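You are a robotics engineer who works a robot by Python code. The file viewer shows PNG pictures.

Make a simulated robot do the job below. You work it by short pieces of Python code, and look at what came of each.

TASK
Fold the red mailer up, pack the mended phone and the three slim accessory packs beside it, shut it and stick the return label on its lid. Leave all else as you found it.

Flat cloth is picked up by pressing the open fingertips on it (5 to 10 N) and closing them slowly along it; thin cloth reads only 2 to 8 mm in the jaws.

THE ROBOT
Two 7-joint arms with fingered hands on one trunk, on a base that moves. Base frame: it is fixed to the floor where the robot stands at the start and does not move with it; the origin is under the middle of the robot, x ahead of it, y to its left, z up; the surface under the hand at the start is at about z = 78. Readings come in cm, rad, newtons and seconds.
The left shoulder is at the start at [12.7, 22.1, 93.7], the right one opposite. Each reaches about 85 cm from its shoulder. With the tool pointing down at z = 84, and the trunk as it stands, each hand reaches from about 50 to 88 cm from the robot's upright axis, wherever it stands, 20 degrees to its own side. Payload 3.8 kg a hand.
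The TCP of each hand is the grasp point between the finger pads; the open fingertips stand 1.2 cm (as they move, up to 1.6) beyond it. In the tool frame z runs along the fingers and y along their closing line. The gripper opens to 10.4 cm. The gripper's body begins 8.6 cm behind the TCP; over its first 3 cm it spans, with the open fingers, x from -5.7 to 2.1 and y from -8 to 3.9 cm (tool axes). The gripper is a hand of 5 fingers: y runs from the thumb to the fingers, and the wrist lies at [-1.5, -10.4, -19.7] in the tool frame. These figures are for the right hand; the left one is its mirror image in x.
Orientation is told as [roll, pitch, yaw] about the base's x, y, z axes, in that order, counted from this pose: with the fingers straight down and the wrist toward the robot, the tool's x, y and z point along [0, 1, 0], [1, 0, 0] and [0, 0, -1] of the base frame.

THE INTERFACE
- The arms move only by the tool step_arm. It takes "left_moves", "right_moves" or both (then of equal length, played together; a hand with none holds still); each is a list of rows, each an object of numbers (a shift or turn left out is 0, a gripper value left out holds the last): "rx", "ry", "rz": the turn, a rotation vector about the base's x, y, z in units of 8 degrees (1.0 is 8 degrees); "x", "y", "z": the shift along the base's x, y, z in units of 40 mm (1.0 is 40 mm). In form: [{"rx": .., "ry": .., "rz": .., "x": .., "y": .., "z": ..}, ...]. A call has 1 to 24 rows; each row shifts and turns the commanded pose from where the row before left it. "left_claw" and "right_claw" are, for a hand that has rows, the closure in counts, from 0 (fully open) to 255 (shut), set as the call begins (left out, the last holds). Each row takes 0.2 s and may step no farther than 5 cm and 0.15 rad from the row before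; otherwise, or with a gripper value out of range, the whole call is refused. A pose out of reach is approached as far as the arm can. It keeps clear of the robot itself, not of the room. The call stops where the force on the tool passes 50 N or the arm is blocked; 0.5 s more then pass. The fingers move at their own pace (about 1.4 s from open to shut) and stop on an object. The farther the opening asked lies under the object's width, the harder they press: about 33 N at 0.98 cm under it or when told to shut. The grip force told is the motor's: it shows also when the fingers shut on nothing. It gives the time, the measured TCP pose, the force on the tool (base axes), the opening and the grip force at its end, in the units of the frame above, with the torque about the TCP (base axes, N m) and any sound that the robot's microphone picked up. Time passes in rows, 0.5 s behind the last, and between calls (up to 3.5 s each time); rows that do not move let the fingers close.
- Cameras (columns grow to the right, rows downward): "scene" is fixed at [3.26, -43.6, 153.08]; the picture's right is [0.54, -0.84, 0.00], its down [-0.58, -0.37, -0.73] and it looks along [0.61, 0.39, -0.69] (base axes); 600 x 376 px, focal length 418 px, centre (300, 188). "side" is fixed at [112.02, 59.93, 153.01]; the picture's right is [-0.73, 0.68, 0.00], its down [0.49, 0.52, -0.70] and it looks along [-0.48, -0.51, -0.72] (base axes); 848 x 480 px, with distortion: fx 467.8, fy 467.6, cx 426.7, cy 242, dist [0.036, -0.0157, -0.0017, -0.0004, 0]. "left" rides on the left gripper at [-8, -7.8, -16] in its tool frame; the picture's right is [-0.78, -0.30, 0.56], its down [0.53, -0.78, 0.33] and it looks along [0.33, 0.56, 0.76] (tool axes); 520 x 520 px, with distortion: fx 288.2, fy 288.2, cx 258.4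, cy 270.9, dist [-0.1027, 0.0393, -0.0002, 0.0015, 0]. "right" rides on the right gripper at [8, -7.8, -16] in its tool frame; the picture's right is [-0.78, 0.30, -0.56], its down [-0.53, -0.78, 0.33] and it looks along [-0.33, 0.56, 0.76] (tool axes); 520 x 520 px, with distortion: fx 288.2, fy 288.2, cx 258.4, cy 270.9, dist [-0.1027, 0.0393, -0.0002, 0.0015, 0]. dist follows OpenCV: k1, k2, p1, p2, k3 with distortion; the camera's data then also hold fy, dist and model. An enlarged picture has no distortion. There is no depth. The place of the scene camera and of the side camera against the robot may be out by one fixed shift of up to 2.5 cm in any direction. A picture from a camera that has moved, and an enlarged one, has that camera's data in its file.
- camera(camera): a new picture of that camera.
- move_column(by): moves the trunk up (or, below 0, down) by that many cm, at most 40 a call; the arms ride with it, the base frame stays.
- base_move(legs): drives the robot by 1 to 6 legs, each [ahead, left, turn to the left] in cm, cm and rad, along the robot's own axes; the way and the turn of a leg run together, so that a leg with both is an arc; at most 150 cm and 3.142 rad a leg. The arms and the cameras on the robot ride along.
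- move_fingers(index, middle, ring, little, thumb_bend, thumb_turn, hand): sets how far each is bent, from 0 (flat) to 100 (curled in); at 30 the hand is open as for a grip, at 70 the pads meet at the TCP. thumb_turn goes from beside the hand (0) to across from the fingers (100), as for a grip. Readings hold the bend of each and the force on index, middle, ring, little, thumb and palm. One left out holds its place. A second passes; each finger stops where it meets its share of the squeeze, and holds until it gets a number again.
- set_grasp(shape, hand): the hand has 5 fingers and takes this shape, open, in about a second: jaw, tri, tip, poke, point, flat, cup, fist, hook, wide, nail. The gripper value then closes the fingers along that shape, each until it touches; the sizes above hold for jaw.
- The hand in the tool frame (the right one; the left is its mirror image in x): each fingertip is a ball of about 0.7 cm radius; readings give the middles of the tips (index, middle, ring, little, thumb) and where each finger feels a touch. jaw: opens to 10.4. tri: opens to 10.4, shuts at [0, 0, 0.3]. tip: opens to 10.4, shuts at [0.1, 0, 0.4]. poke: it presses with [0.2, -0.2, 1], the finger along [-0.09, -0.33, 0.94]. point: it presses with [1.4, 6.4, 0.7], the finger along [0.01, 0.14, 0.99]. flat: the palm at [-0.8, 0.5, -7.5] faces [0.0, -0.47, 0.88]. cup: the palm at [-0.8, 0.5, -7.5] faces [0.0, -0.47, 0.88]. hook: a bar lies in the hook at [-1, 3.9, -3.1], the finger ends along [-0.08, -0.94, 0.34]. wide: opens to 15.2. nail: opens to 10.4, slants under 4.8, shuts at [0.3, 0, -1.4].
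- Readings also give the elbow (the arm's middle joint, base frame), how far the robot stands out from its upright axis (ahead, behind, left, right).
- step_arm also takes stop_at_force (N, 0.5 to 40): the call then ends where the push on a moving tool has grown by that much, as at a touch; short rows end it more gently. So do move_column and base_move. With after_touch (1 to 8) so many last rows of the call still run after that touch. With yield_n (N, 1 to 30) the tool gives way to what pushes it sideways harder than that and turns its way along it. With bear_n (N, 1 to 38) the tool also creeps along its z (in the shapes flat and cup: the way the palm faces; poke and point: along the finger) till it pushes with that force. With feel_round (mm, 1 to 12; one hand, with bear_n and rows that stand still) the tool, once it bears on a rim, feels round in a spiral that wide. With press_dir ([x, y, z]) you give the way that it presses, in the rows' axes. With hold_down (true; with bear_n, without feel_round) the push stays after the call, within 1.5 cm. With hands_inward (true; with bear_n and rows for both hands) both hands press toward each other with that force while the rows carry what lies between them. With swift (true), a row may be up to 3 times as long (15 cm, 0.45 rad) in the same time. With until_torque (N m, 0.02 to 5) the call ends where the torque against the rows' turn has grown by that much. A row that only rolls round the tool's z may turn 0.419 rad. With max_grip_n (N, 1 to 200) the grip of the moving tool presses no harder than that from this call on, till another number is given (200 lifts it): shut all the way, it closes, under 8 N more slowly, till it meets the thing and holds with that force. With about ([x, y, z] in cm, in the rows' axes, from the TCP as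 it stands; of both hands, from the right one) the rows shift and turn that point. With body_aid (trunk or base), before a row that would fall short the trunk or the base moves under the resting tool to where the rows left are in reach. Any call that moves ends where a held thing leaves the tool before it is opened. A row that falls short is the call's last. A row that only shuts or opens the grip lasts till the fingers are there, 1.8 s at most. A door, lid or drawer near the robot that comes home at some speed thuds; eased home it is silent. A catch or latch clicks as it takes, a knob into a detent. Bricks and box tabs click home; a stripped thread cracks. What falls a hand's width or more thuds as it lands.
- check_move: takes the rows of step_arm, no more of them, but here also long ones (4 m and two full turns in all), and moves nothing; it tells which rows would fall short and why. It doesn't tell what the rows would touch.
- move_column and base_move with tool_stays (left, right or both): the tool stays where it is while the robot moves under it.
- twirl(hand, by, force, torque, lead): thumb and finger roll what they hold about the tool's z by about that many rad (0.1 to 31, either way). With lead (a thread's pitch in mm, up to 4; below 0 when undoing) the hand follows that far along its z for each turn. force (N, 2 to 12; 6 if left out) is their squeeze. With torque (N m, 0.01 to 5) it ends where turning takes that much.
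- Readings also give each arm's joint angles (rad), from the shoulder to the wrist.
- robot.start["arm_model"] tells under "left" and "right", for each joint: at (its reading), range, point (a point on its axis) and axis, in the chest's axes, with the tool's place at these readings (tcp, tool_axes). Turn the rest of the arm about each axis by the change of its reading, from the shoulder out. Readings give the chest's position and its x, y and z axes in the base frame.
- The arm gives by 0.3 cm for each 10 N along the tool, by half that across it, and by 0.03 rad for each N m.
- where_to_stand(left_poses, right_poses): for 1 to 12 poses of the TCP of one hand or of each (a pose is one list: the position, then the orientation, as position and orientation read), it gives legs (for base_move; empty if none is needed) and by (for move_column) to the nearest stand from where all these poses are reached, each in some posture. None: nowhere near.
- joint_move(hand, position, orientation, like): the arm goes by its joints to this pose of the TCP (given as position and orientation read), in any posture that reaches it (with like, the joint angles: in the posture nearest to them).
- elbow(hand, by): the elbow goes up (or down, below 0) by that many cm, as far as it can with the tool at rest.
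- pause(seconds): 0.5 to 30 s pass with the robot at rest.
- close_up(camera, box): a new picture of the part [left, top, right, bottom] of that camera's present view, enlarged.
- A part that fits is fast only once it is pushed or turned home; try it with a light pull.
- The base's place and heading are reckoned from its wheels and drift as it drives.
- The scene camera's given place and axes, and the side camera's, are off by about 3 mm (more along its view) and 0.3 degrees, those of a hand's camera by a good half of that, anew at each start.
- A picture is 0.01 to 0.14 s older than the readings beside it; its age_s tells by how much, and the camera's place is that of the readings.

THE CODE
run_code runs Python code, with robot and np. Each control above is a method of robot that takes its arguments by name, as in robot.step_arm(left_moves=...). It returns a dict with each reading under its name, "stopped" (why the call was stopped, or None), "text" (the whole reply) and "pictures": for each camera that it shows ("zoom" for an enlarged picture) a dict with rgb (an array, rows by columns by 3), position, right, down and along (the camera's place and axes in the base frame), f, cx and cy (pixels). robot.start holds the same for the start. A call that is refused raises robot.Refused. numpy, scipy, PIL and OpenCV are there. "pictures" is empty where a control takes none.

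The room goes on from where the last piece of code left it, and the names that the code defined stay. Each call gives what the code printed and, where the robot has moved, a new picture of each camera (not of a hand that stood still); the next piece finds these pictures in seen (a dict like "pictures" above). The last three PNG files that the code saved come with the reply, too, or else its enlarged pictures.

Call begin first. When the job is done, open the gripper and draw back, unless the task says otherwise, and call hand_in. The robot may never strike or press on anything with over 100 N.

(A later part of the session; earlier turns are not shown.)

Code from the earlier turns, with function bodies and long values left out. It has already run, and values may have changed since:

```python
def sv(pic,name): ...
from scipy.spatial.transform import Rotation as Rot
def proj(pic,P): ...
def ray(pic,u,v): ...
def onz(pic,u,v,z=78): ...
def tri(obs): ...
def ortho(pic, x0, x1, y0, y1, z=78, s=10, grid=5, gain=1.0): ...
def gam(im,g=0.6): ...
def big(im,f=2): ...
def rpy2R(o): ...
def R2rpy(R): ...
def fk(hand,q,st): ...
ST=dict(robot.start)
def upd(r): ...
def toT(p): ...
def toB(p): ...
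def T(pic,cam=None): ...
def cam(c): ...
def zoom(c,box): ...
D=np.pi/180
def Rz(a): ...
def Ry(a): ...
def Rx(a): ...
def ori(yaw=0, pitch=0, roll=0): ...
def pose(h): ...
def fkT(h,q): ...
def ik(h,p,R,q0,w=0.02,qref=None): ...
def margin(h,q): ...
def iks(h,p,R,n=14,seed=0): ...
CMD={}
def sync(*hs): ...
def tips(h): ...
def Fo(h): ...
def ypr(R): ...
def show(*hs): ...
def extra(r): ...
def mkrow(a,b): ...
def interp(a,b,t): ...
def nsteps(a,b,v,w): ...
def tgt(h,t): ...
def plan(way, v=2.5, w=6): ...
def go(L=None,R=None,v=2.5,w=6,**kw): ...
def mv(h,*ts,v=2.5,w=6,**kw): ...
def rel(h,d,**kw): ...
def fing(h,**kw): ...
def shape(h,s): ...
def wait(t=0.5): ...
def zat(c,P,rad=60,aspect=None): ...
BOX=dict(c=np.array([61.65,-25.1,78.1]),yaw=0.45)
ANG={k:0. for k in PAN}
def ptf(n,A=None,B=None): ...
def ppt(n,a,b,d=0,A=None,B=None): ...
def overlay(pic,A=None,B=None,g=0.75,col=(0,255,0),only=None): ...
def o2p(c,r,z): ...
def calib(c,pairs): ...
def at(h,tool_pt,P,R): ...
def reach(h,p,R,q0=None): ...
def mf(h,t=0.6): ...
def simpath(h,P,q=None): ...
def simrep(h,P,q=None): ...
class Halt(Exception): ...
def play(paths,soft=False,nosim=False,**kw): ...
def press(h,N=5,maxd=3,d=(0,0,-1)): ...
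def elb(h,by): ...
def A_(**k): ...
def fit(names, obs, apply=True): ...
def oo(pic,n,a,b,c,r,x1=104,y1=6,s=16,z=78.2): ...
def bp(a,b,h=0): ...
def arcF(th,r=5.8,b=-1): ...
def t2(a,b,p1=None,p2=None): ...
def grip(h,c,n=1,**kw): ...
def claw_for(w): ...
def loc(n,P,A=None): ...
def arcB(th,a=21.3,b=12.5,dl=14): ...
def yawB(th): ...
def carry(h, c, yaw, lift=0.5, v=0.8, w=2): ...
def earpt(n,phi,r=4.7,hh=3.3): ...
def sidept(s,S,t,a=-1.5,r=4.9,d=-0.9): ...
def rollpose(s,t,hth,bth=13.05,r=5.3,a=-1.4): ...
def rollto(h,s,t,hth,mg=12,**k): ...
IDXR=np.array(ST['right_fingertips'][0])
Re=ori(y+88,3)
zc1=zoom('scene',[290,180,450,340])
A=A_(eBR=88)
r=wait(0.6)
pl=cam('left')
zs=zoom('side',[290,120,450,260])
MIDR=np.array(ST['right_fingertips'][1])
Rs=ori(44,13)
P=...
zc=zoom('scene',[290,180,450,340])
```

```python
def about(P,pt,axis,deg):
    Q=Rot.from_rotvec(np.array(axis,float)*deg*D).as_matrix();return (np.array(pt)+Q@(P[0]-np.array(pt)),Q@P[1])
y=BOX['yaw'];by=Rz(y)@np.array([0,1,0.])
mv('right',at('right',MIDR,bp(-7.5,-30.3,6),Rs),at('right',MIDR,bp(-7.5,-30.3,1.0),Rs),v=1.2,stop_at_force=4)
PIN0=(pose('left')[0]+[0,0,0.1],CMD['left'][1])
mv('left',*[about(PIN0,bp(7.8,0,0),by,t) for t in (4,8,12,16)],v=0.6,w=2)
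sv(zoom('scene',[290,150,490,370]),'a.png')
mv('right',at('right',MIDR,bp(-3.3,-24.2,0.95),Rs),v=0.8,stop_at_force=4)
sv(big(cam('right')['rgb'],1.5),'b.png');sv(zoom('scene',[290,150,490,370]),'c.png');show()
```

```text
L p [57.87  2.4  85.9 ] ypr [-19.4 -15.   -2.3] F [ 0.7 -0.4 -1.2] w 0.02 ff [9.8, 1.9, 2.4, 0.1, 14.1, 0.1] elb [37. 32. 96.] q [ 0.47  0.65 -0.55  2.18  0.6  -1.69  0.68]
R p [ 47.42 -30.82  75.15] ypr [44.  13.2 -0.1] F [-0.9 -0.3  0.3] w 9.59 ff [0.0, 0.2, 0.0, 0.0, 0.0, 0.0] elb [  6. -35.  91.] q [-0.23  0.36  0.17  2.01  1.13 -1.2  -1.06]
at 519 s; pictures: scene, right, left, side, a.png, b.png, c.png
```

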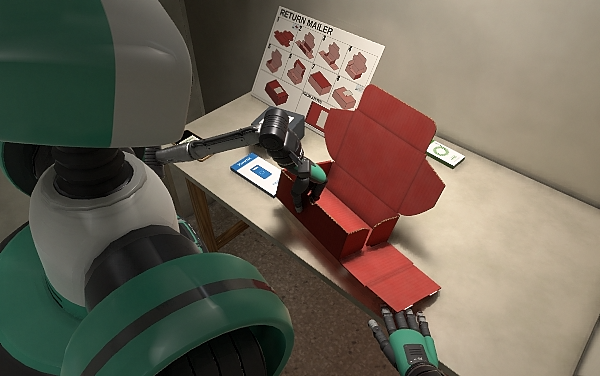

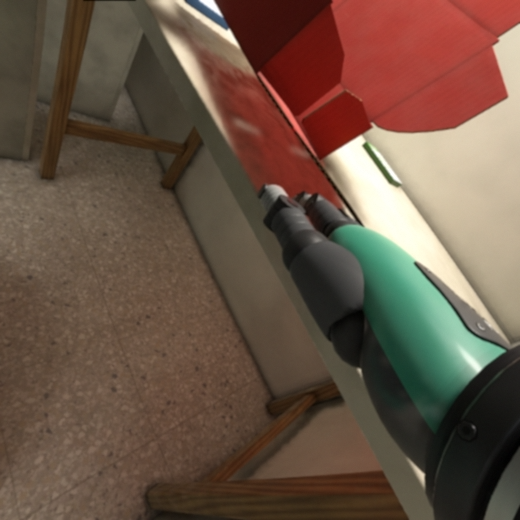

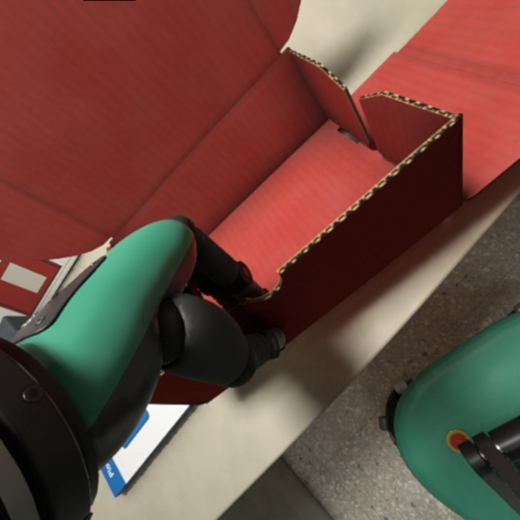

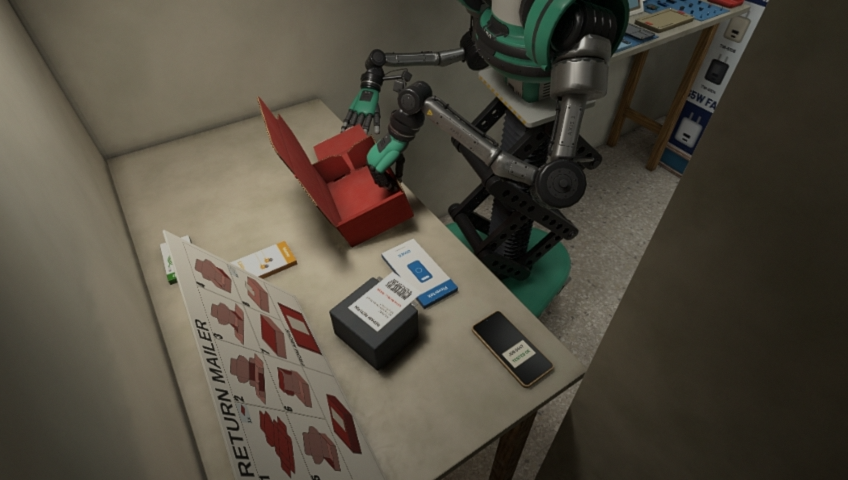

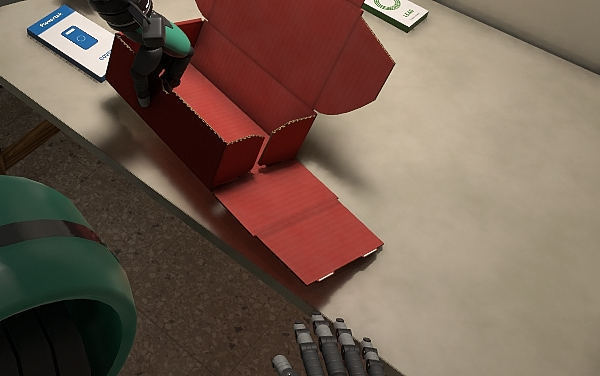

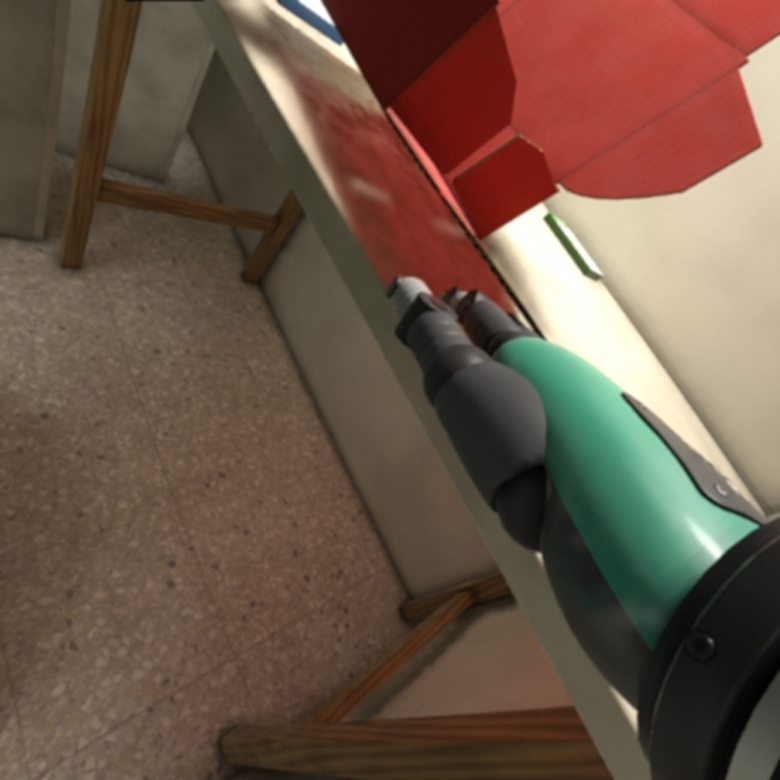

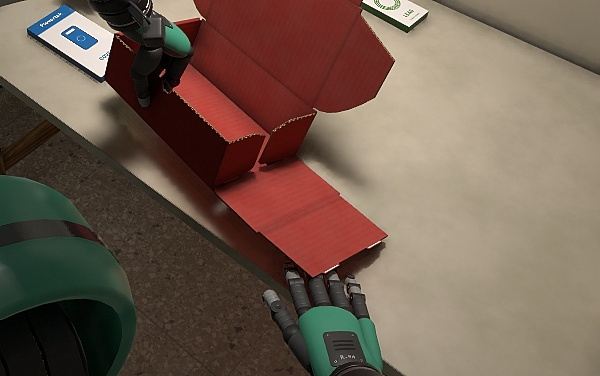

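```python
mv('left',*[about(PIN0,bp(7.8,0,0),by,t) for t in (12,8,4,1.5)],v=0.6,w=2)
mv('left',(PIN0[0]+[0,0,0.4],PIN0[1]),v=.3)
press('left',9,maxd=1.2)
zc=zoom('scene',[290,170,470,340]);pl=cam('left');zs=zoom('side',[290,120,450,260])
sv(overlay(zs),'a.png');sv(big(overlay(pl),1.6),'b.png');sv(big(overlay(zc),1.5),'c.png');show()
```

```text
press left 9.3 first touch [56.29  2.79 82.02] now [56.25  2.79 81.56]
L p [56.25  2.79 81.56] ypr [-19.1   0.8  -0.1] F [-2.   2.9 10.2] w 0.02 ff [11.6, 1.6, 1.4, 0.0, 16.8, 0.1] elb [31. 36. 95.] q [ 0.19  0.78 -0.6   2.32  0.23 -1.34  0.79]
R p [ 47.33 -30.77  75.18] ypr [44.  13.2 -0.2] F [-0.3 -0.1 -0.5] w 9.59 ff [0.3, 0.3, 0.0, 0.0, 0.0, 0.1] elb [  6. -35.  91.] q [-0.23  0.36  0.17  2.01  1.13 -1.2  -1.06]
at 528 s; pictures: scene, left, side, a.png, b.png, c.png
```

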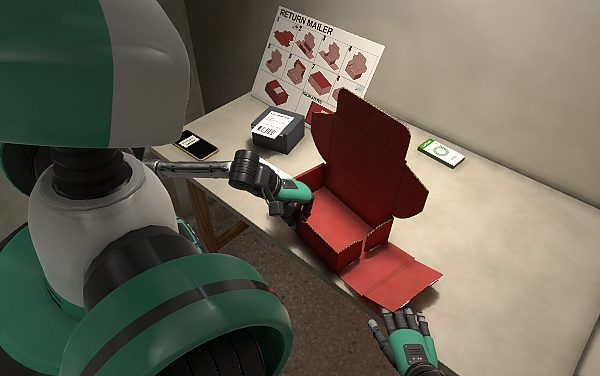

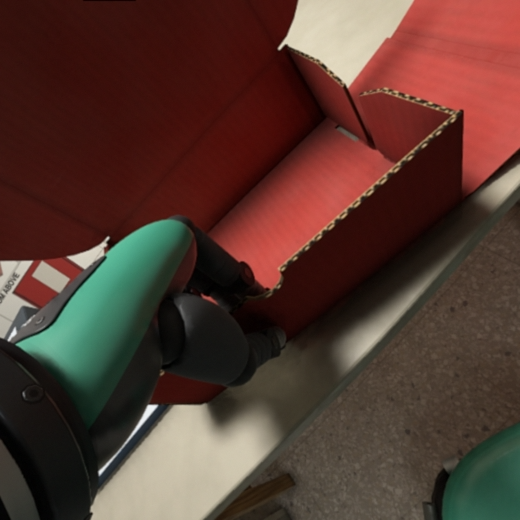

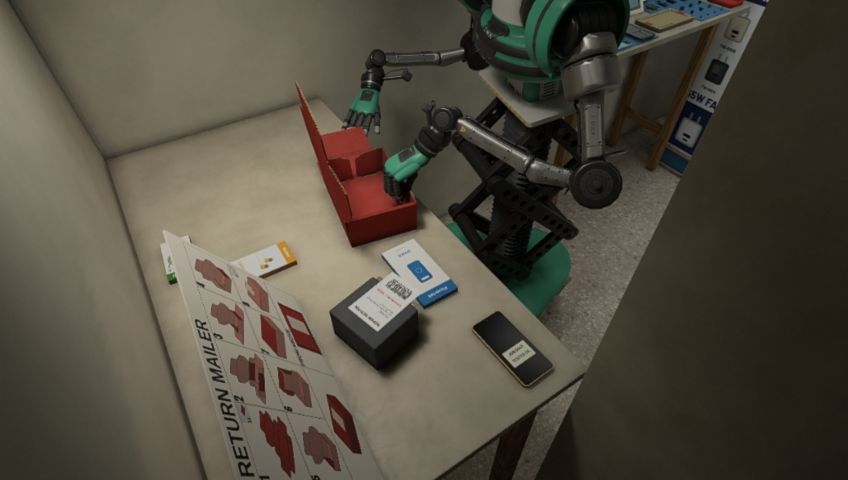

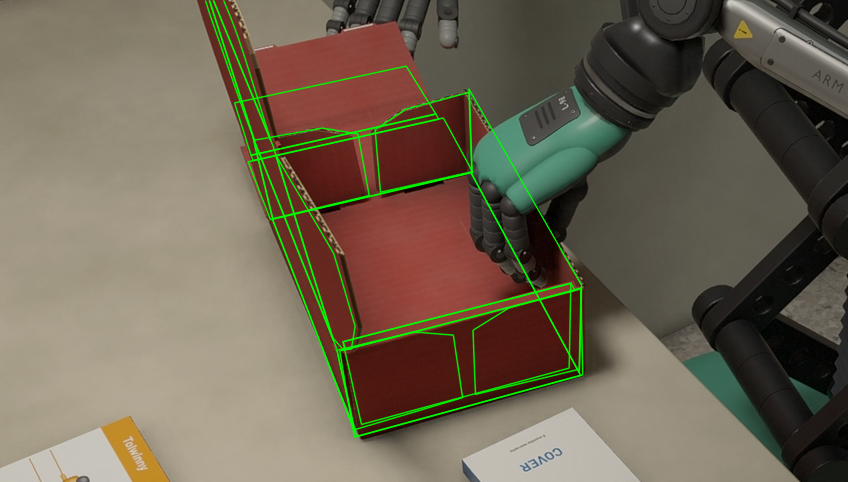

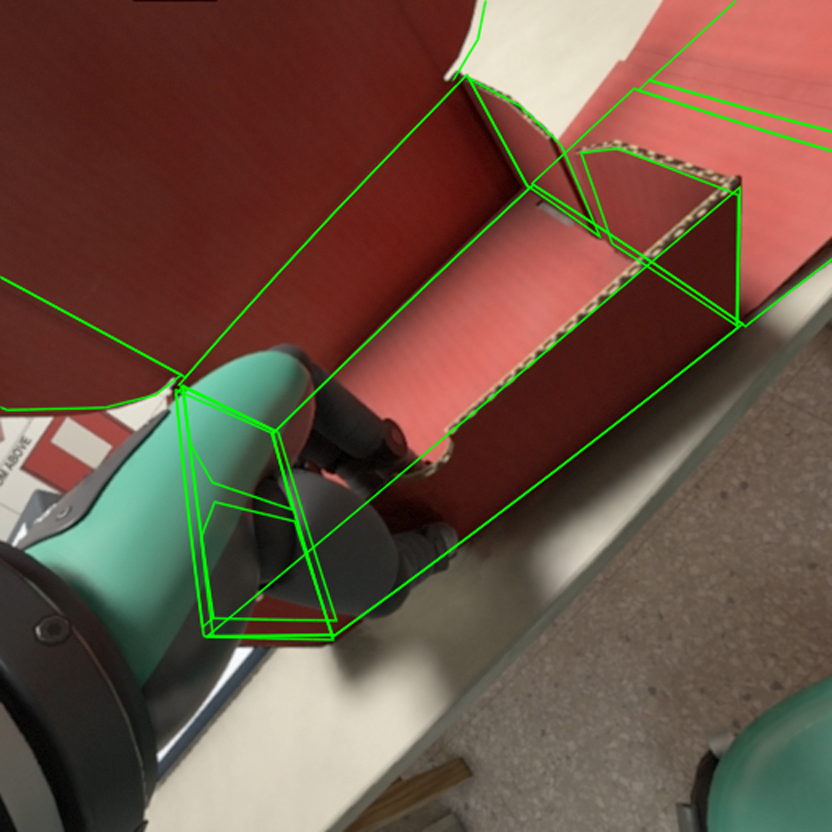

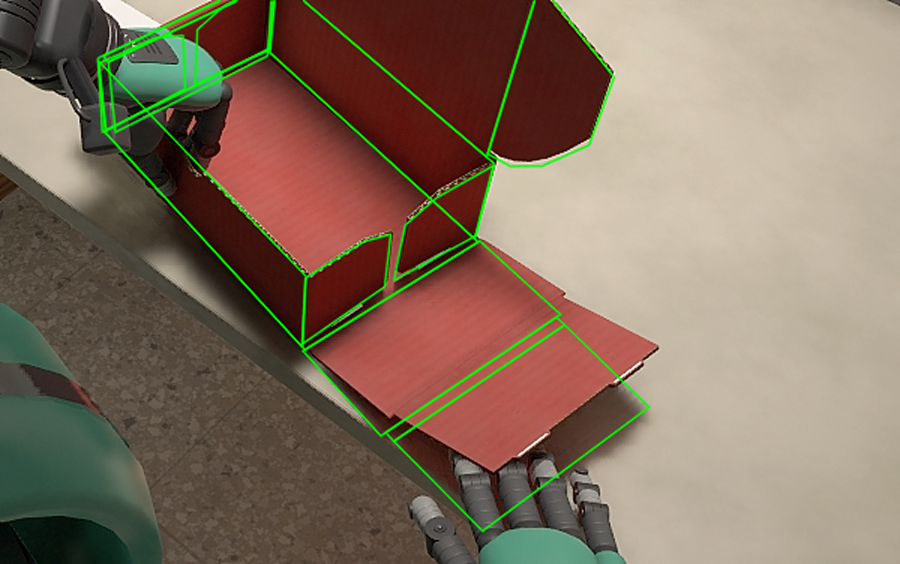

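```python
BOX['c']+=np.array([0.05,0.15,0]);BOX['yaw']+=0.4;y=BOX['yaw']
seq=[(8,3,46,-3),(14,5,48,-2.8),(20,8,51,-2.6),(27,10,55,-2.4),(34,12,59,-2.2),(42,12,63,-2),(50,12,68,-1.8),(58,12,72,-1.6),(66,12,76,-1.5),(74,12,79,-1.5),(82,12,79,-1.5),(90,12,79,-1.5),(90,18,79,-1.5),(90,24,79,-1.5)]
P=plan([{'right':at('right',MIDR,sidept(-1,S,t,a=a),ori(yy,14))} for S,t,yy,a in seq],v=1,w=3);simrep('right',P['right']);play(P,stop_at_force=6)
r=wait(0.6);print(toT(r['left_mean force']),toT(r['right_mean force']))
A=A_(SR=90,TR=24,IR=24)
sv(big(overlay(zoom('scene',[290,170,470,340]),A),1.5),'a.png')
pts=[sidept(-1,90,t) for t in (29,34,39,44,48,52)]
mv('right',*[at('right',MIDR,p,ori(y+90,pp)) for p,pp in zip(pts,(14,12,10,8,6,4))],v=1,stop_at_force=6)
r=wait(0.6);print(toT(r['left_mean force']),toT(r['right_mean force']))
A=A_(SR=90,TR=52,IR=52)
sv(big(overlay(zoom('scene',[290,170,470,340]),A),1.5),'b.png');sv(big(overlay(cam('left'),A),1.6),'c.png');show()
```

```text
sim right err 0.03 elb v -40.2 -35.1 z 90.7 end [ 25. -37.  92.] wr zmin 91.7 marg [0.94 0.75 2.29 0.54 1.49 0.36 1.88] q [ 0.48  0.35 -0.28  1.72  1.28 -1.58 -1.06]
[-0.03  0.17  7.83] [ 0.16 -1.29  2.33]
[-0.43 -0.09  7.58] [-0.06  0.8   1.45]
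L p [56.26  2.55 81.57] ypr [-19.    0.9  -0.1] F [-1.3 -0.7  7.3] w 0.02 ff [11.8, 1.4, 1.2, 0.0, 14.6, 0.0] elb [31. 36. 95.] q [ 0.19  0.78 -0.61  2.32  0.22 -1.33  0.79]
R p [ 57.55 -17.68  83.8 ] ypr [79.2  4.3 -0.2] F [0.2 0.6 2. ] w 0.01 ff [0.0, 2.0, 0.0, 0.0, 0.1, 0.0] elb [ 26. -37.  93.] q [ 0.53  0.34 -0.41  1.71  1.13 -1.58 -0.99]
at 542 s; pictures: scene, right, side, a.png, b.png, c.png
```

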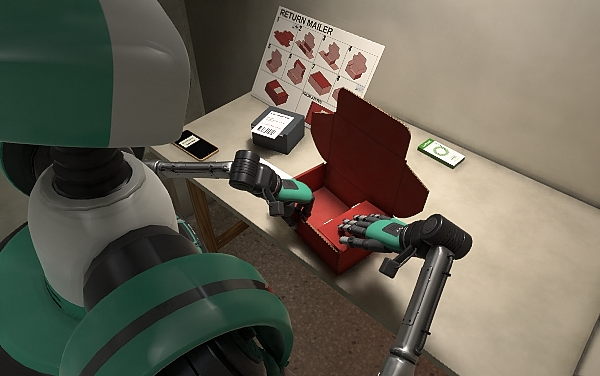

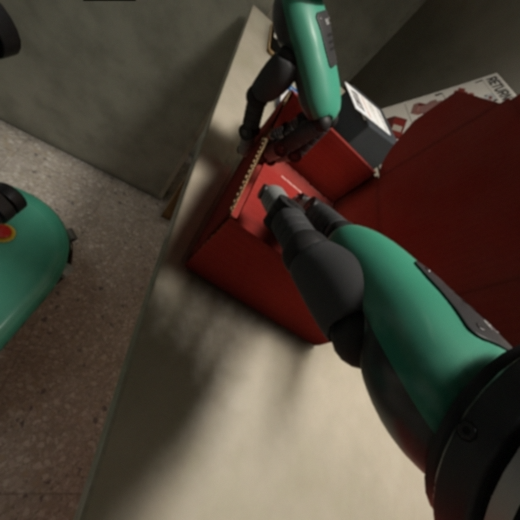

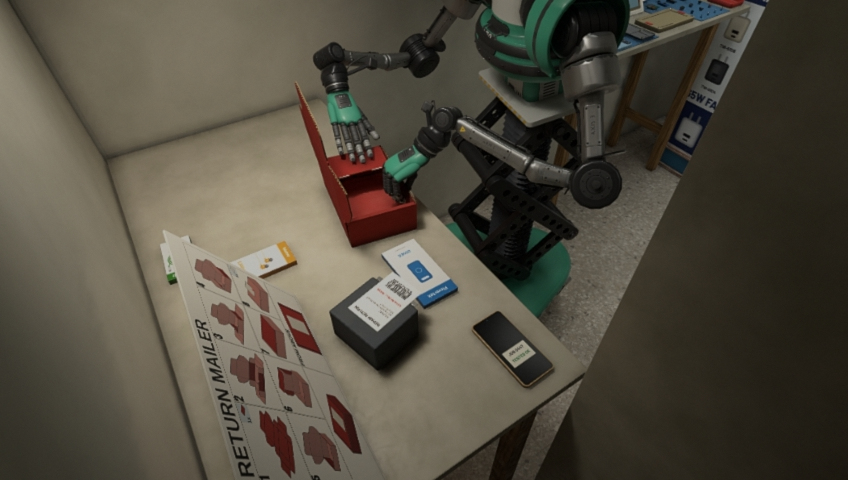

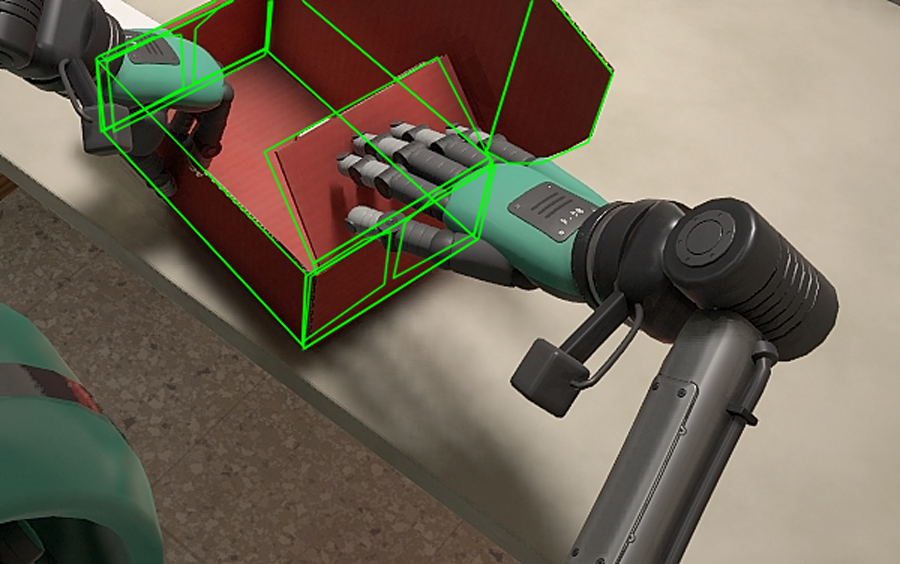

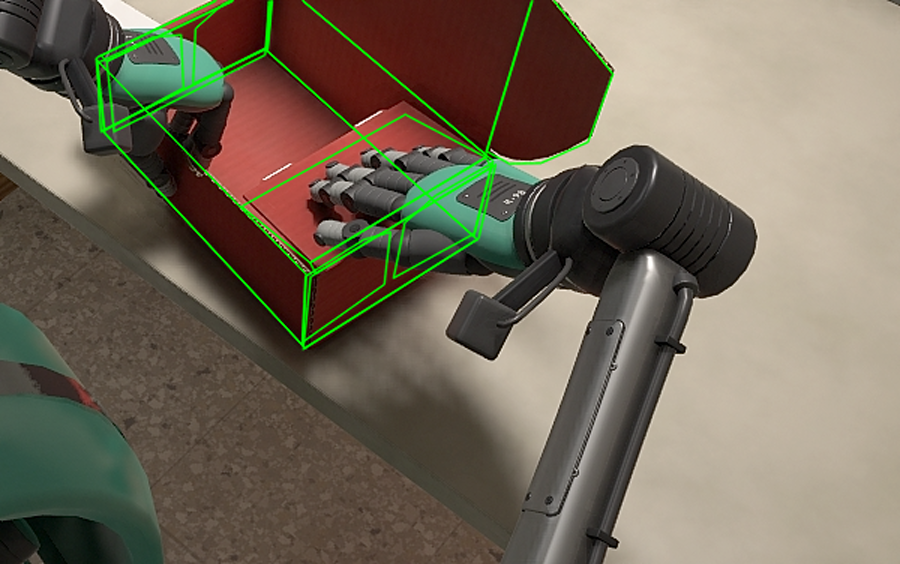

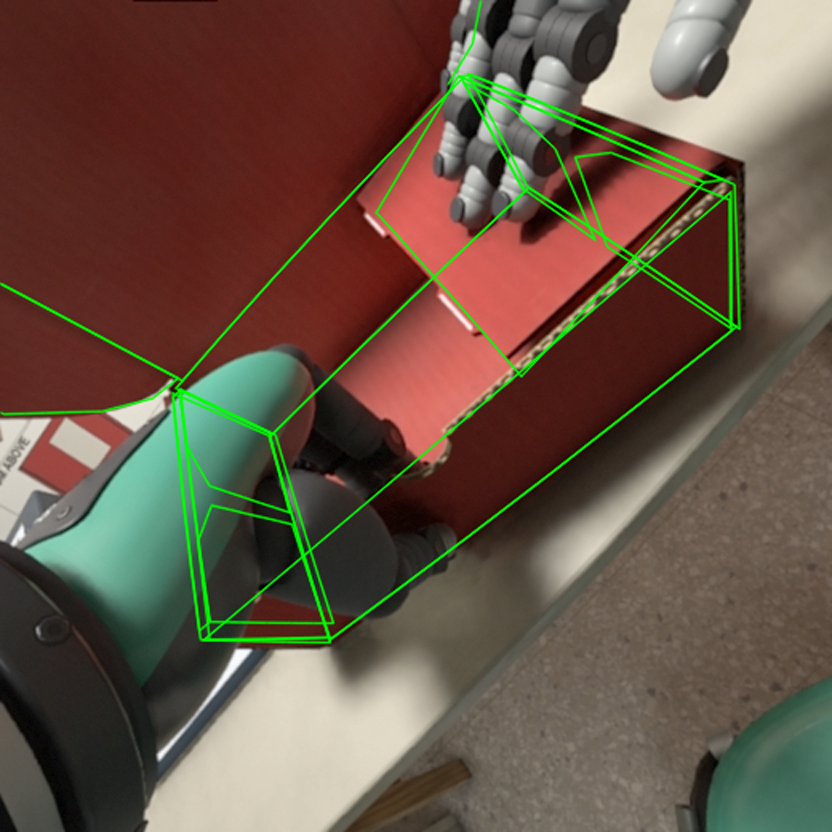

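```python
Rs=ori(y+90,12)
pts=[sidept(-1,S,t) for S,t in((88,44),(82,38),(74,32),(66,28),(58,24),(50,20))]
mv('right',*[at('right',MIDR,p,Rs) for p in pts],at('right',MIDR,bp(-1.5,-21,14),Rs),v=1.2)
shape('right','jaw');grip('right',claw_for(5.8),max_grip_n=200);wait(1);print(ST['right_fingertips'],ST['right_gripper_width'])
MJ=np.array(ST['right_fingertips'][1])
seq=[(50,22,25),(58,26,25),(66,28,25),(74,30,25),(82,33,24),(87,37,23),(88,41,21),(88,45,20)]
P=[at('right',MJ,sidept(-1,S,t,a=-0.3,r=5.3),ori(y+90,pp)) for S,t,pp in seq]
PP=plan([{'right':x} for x in P],v=1,w=3);simrep('right',PP['right']);play(PP,stop_at_force=7)
r=wait(0.6);print(toT(r['left_mean force']),toT(r['right_mean force']),ST['right_finger forces']);print(loc('base',tips('right')))
A=A_(SR=90,TR=45,IR=45)
sv(big(overlay(zoom('scene',[290,170,470,340]),A),1.5),'b.png');sv(big(overlay(cam('left'),A),1.6),'c.png');show()
```

```text
[[0.74, 3.6, 0.34], [-1.07, 3.62, 0.46], [-2.78, 3.6, 0.05], [-4.34, 3.91, -1.21], [0.04, -3.59, 0.29]] 5.78
sim right err 0.03 elb v -42.1 -33.4 z 92.2 end [ 27. -33.  92.] wr zmin 101.6 marg [1.63 0.62 2.18 0.84 1.38 0.3  1.83] q [ 0.54  0.21 -0.39  1.63  1.25 -1.46 -1.03]
[-0.47  1.75  7.36] [ 0.27 -0.08  0.94] [0.1, 1.1, 0.0, 0.1, 0.0, 0.0]
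[[ -1.99  -6.69  10.02]
 [ -0.18  -6.63   9.92]
 [  1.53  -6.79  10.31]
 [  3.09  -6.93  11.6 ]
 [ -1.27 -13.46   7.61]]
L p [56.46  2.74 81.58] ypr [-18.9   0.8   0.1] F [0.2 2.5 6.7] w 0.02 ff [14.1, 1.9, 0.6, 0.0, 16.8, 0.1] elb [31. 36. 95.] q [ 0.19  0.78 -0.6   2.32  0.23 -1.34  0.79]
R p [ 60.11 -11.04  87.21] ypr [79.1 20.1 -0.2] F [-0.1 -0.1  0.3] w 5.83 ff [0.1, 1.1, 0.0, 0.1, 0.0, 0.0] elb [ 28. -33.  92.] q [ 0.54  0.22 -0.38  1.65  1.26 -1.46 -1.02]
at 560 s; pictures: scene, right, side, b.png, c.png
```

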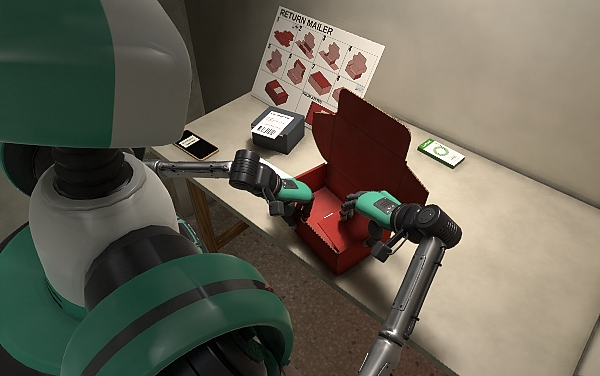

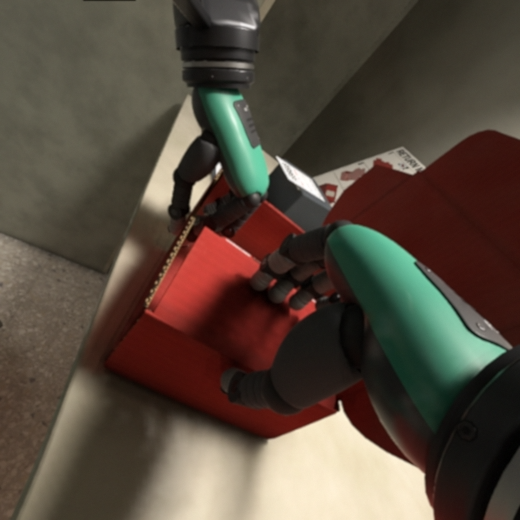

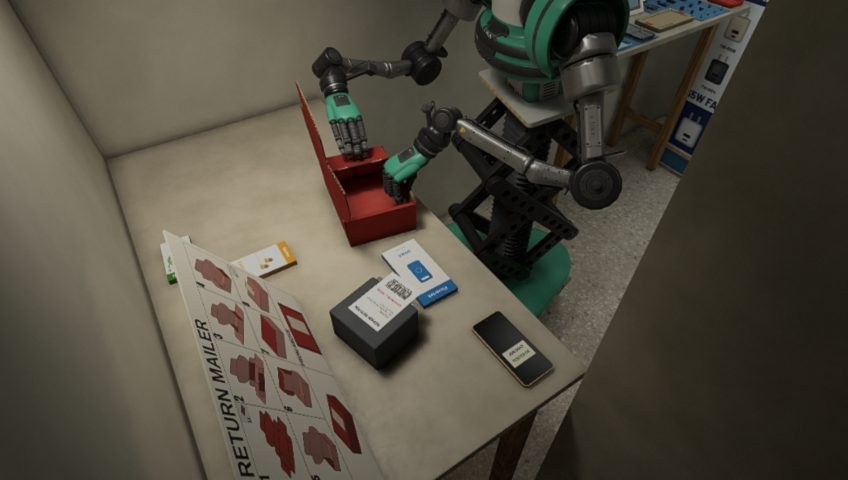

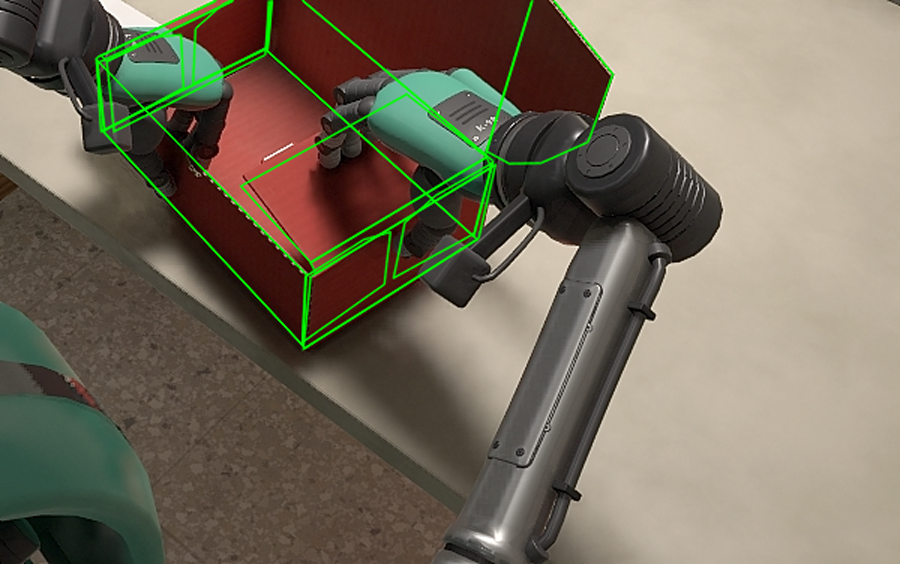

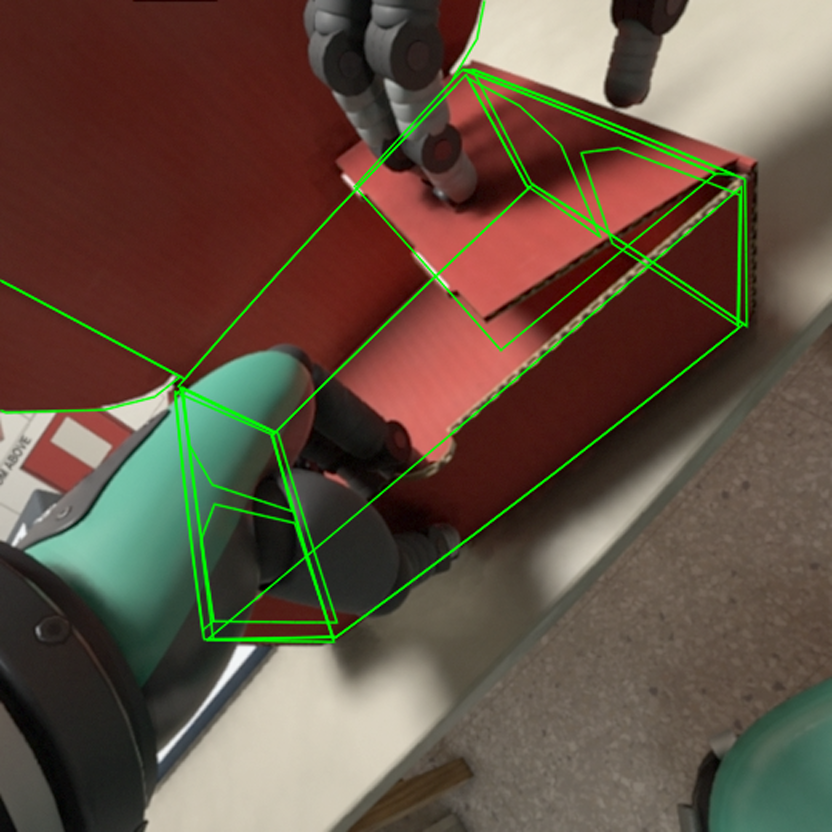

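```python
for t,hh in((47,6.6),(53,5.9),(60,4.8),(67,3.9),(75,3.1),(81,2.7)): rollto('right',-1,t,hh,bth=13.25)
sv(big(gam(cam('left')['rgb']),1.6),'a.png')
rollto('right',-1,86,2.55,bth=13.2,mg=20)
for i in range(3):
    if Fo('right')[2]>2.5: rel('right',[0,0,0.18],v=0.2);print(Fo('right').round(1))
P,w=rollpose(-1,90,2.6,bth=13.1,r=5.0)
mv('right',P,v=0.3,right_claw=255,max_grip_n=32);grip('right',255,n=4);show();print(loc('base',tips('right')))
sv(big(gam(zoom('left',[270,0,520,250])['rgb']),1.6),'b.png')
```

```text
47 w 5.9 5.97 F [ 0.6 -1.   1.5] [0.1, 1.3, 0.0, 0.0, 0.1, 0.1] other [-0.8  0.4  6.5] [ -0.22  -6.14   9.39  -1.36 -13.23   7.21]
53 w 5.8 5.92 F [ 1.2 -0.2  0.9] [0.0, 1.3, 0.0, 0.0, 0.1, 0.1] other [0.4 1.8 5.8] [ -0.33  -5.99   8.02  -1.41 -13.38   6.37]
60 w 5.5 5.55 F [-0.6 -0.2  2.2] [0.1, 1.4, 0.0, 0.0, 0.1, 0.1] other [-0.3  0.9  5.8] [ -0.2   -6.5    6.72  -1.19 -13.55   5.37]
67 w 4.9 4.53 F [0.2 1.  1.6] [1.3, 1.1, 0.3, 0.0, 2.5, 0.1] other [-0.5  1.   6.9] [ -0.26  -6.98   5.39  -1.41 -12.96   4.61]
75 w 3.9 3.82 F [-0.2  0.8  2.8] [1.8, 0.9, 0.4, 0.1, 2.5, 0.0] other [1.  0.3 6. ] [ -0.22  -8.28   4.31  -1.24 -13.09   3.93]
81 w 2.9 2.71 F [ 0.6 -2.9  3.5] [2.5, 0.4, 0.0, 0.1, 6.8, 0.1] other [0.4 1.5 5.6] [ -0.18  -9.21   3.78  -1.35 -12.82   3.61]
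86 w 2.0 2.32 F [0.3 1.5 4.8] [9.4, 4.3, 1.4, 0.0, 12.6, 0.1] other [0.  0.3 5.7] [ -0.24  -9.64   3.65  -1.29 -12.99   3.57]
[0.6 1.8 4. ]
[1.9 0.8 0.9]
L p [56.24  2.75 81.42] ypr [-19.    0.7   0. ] F [1.3 0.6 5.9] w 0.02 ff [12.9, 2.2, 2.3, 0.0, 16.5, 0.0] elb [31. 36. 95.] q [ 0.19  0.78 -0.6   2.32  0.22 -1.34  0.79]
R p [ 59.69 -12.38  81.87] ypr [79.   2.9 -0.2] F [0.3 3.3 5.9] w 1.79 ff [16.6, 7.6, 3.2, 0.3, 24.3, 0.1] elb [ 29. -34.  93.] q [ 0.61  0.25 -0.54  1.6   1.05 -1.49 -0.94]
[[ -2.03 -10.03   3.61]
 [ -0.31  -9.89   3.57]
 [  1.4  -10.06   3.93]
 [  2.7  -10.23   5.  ]
 [ -1.42 -12.76   3.6 ]]
at 570 s; pictures: scene, right, side, a.png, b.png
```

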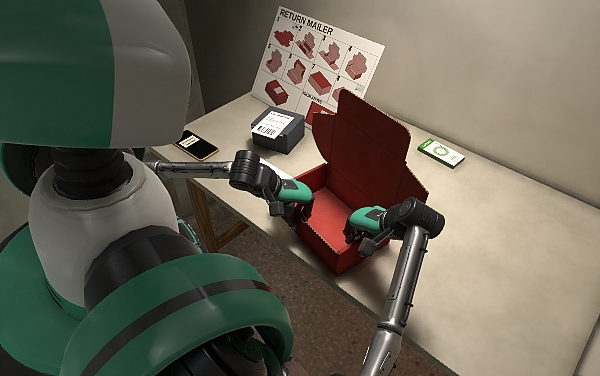

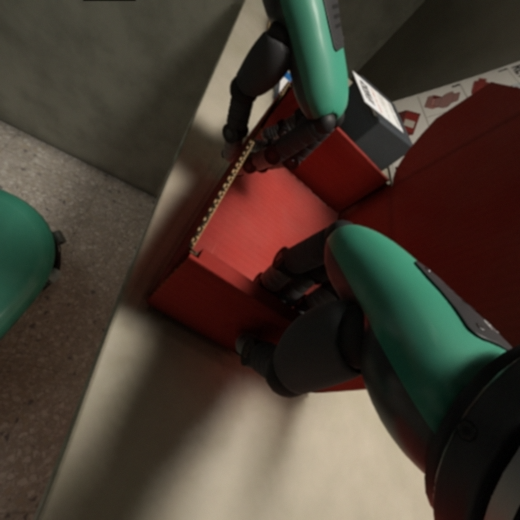

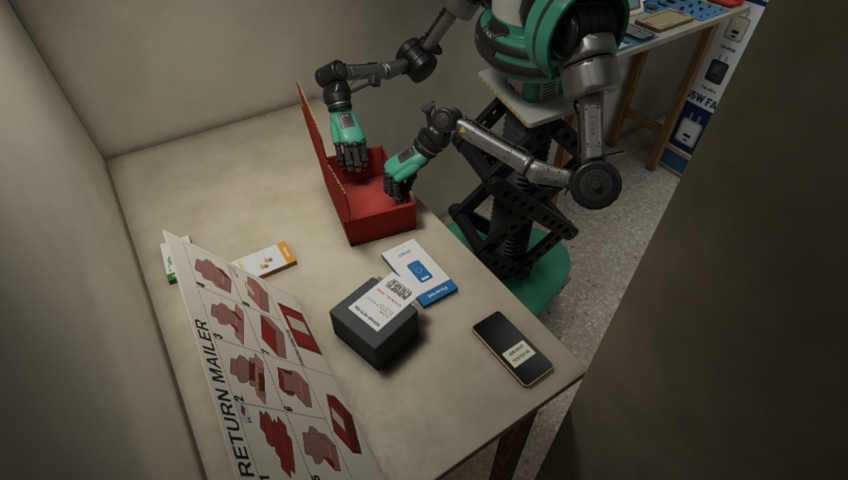

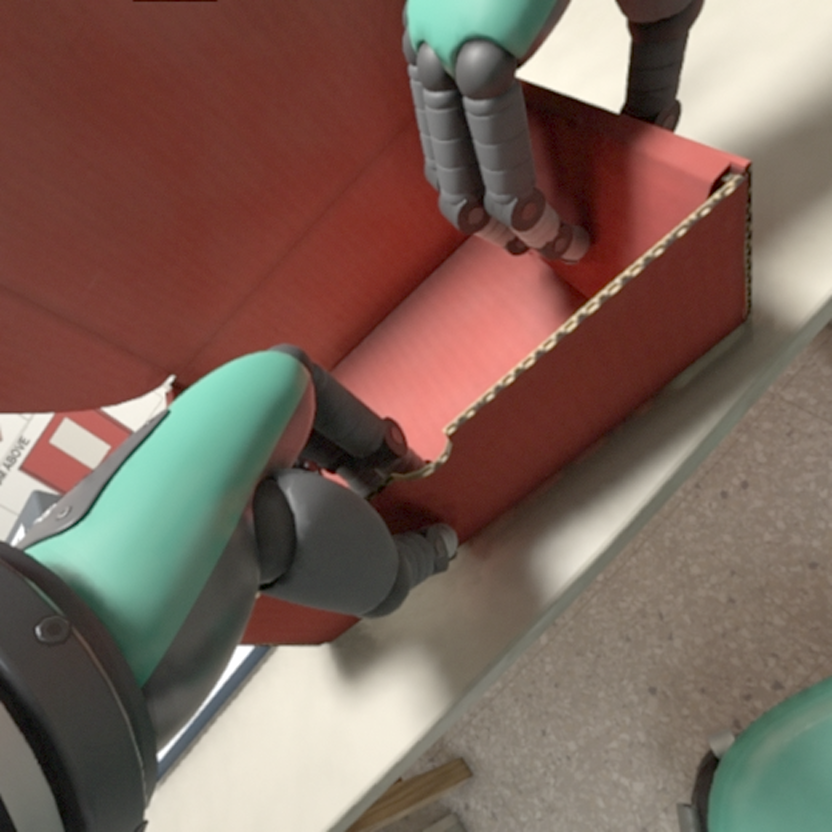

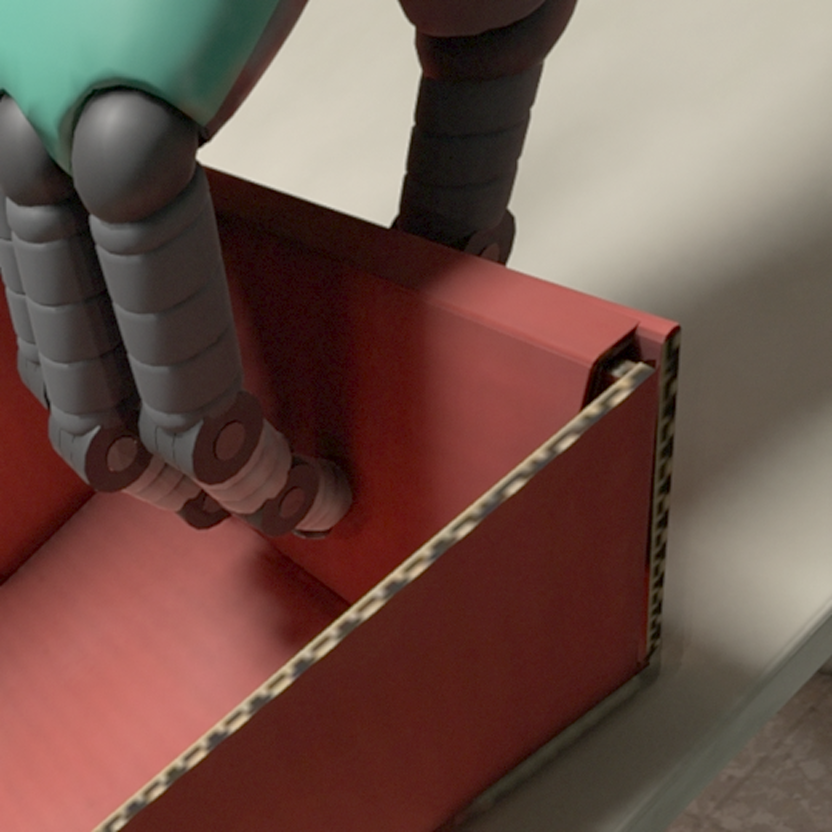

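```python
print(CMD['right'][0],pose('right')[0])
for i in range(4):
    rel('right',[0,0,0.18],v=0.2,max_grip_n=200);wait(.5);print(ST['right_gripper_width'],Fo('right').round(1),Fo('left').round(1),ST['right_finger forces'])
    if ST['right_gripper_width']<1.25 or Fo('right')[2]<-1.5:break
sv(big(gam(zoom('left',[270,0,520,250])['rgb']),1.6),'b.png')
```

```text
[ 59.64 -12.58  81.15] [ 59.69 -12.38  81.87]
1.13 [-1.5 -2.3  2.2] [0.8 0.7 5.3] [15.4, 6.4, 1.4, 2.0, 25.9, 0.1]
at 573 s; pictures: scene, right, side, b.png
```

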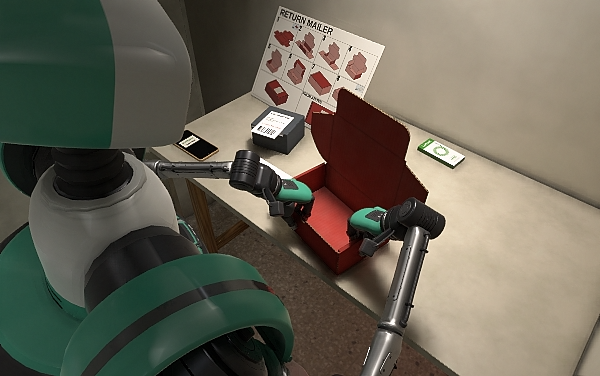

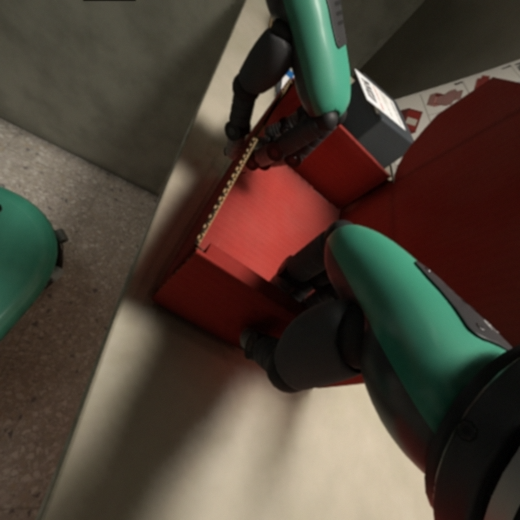

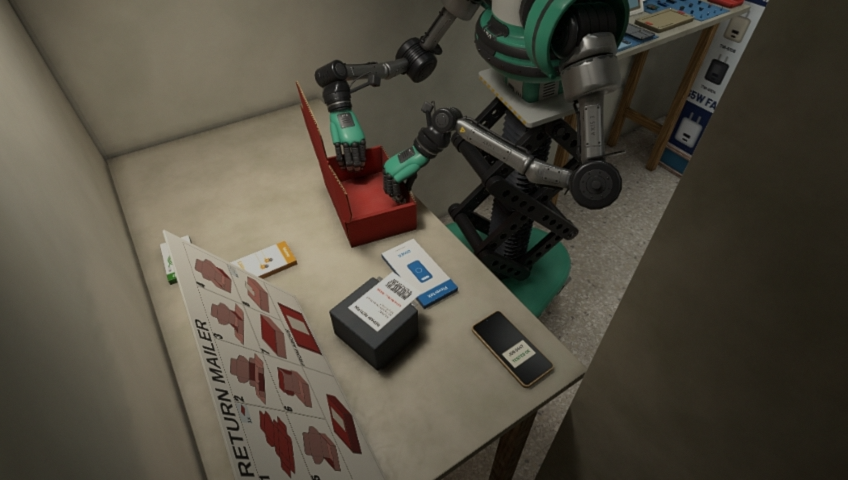

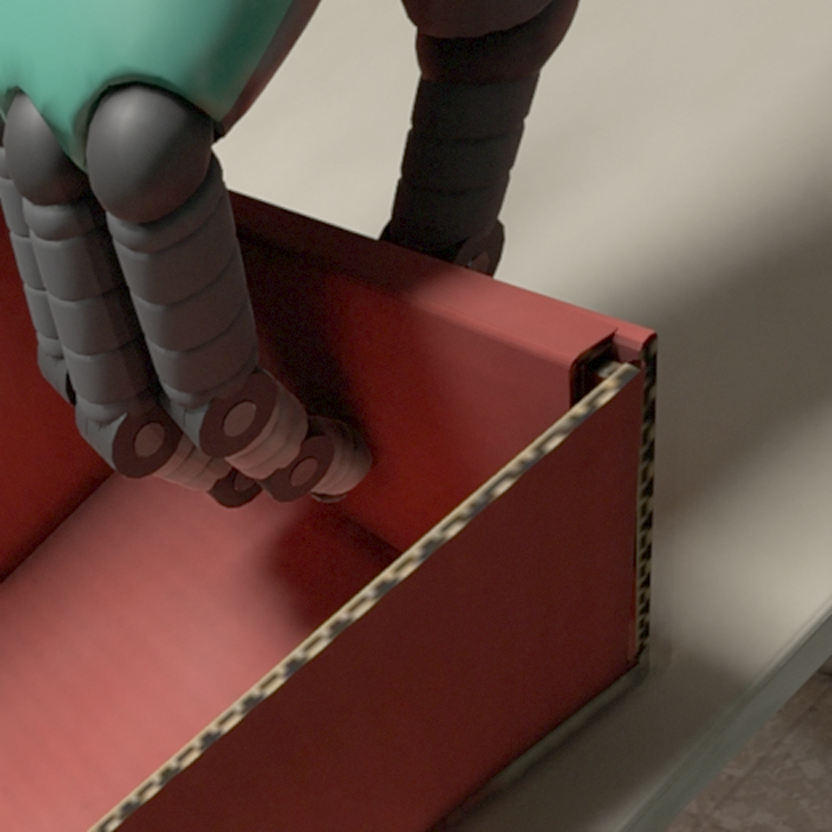

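```python
r=grip('right',claw_for(3.2),n=5);show();print(loc('base',tips('right')))
sv(big(gam(zoom('left',[270,0,520,250])['rgb']),1.6),'b.png')
```

```text
>> heard: click, click
L p [56.25  2.75 81.42] ypr [-19.    0.7  -0.1] F [0.3 0.7 5.5] w 0.02 ff [12.2, 1.6, 2.0, 0.1, 15.8, 0.0] elb [31. 36. 95.] q [ 0.19  0.78 -0.6   2.32  0.23 -1.33  0.79]
R p [ 59.66 -12.51  81.74] ypr [79.1  2.5 -0.1] F [ 0.3 -0.7 -0.6] w 3.2 ff [0.0, 0.1, 0.0, 0.1, 0.0, 0.0] elb [ 29. -34.  93.] q [ 0.61  0.25 -0.55  1.6   1.04 -1.5  -0.94]
[[ -2.04  -9.43   3.33]
 [ -0.38  -9.42   3.33]
 [  1.33  -9.41   3.81]
 [  2.87  -9.29   4.98]
 [ -1.38 -14.01   3.23]]
at 576 s; pictures: scene, right, side, b.png
```

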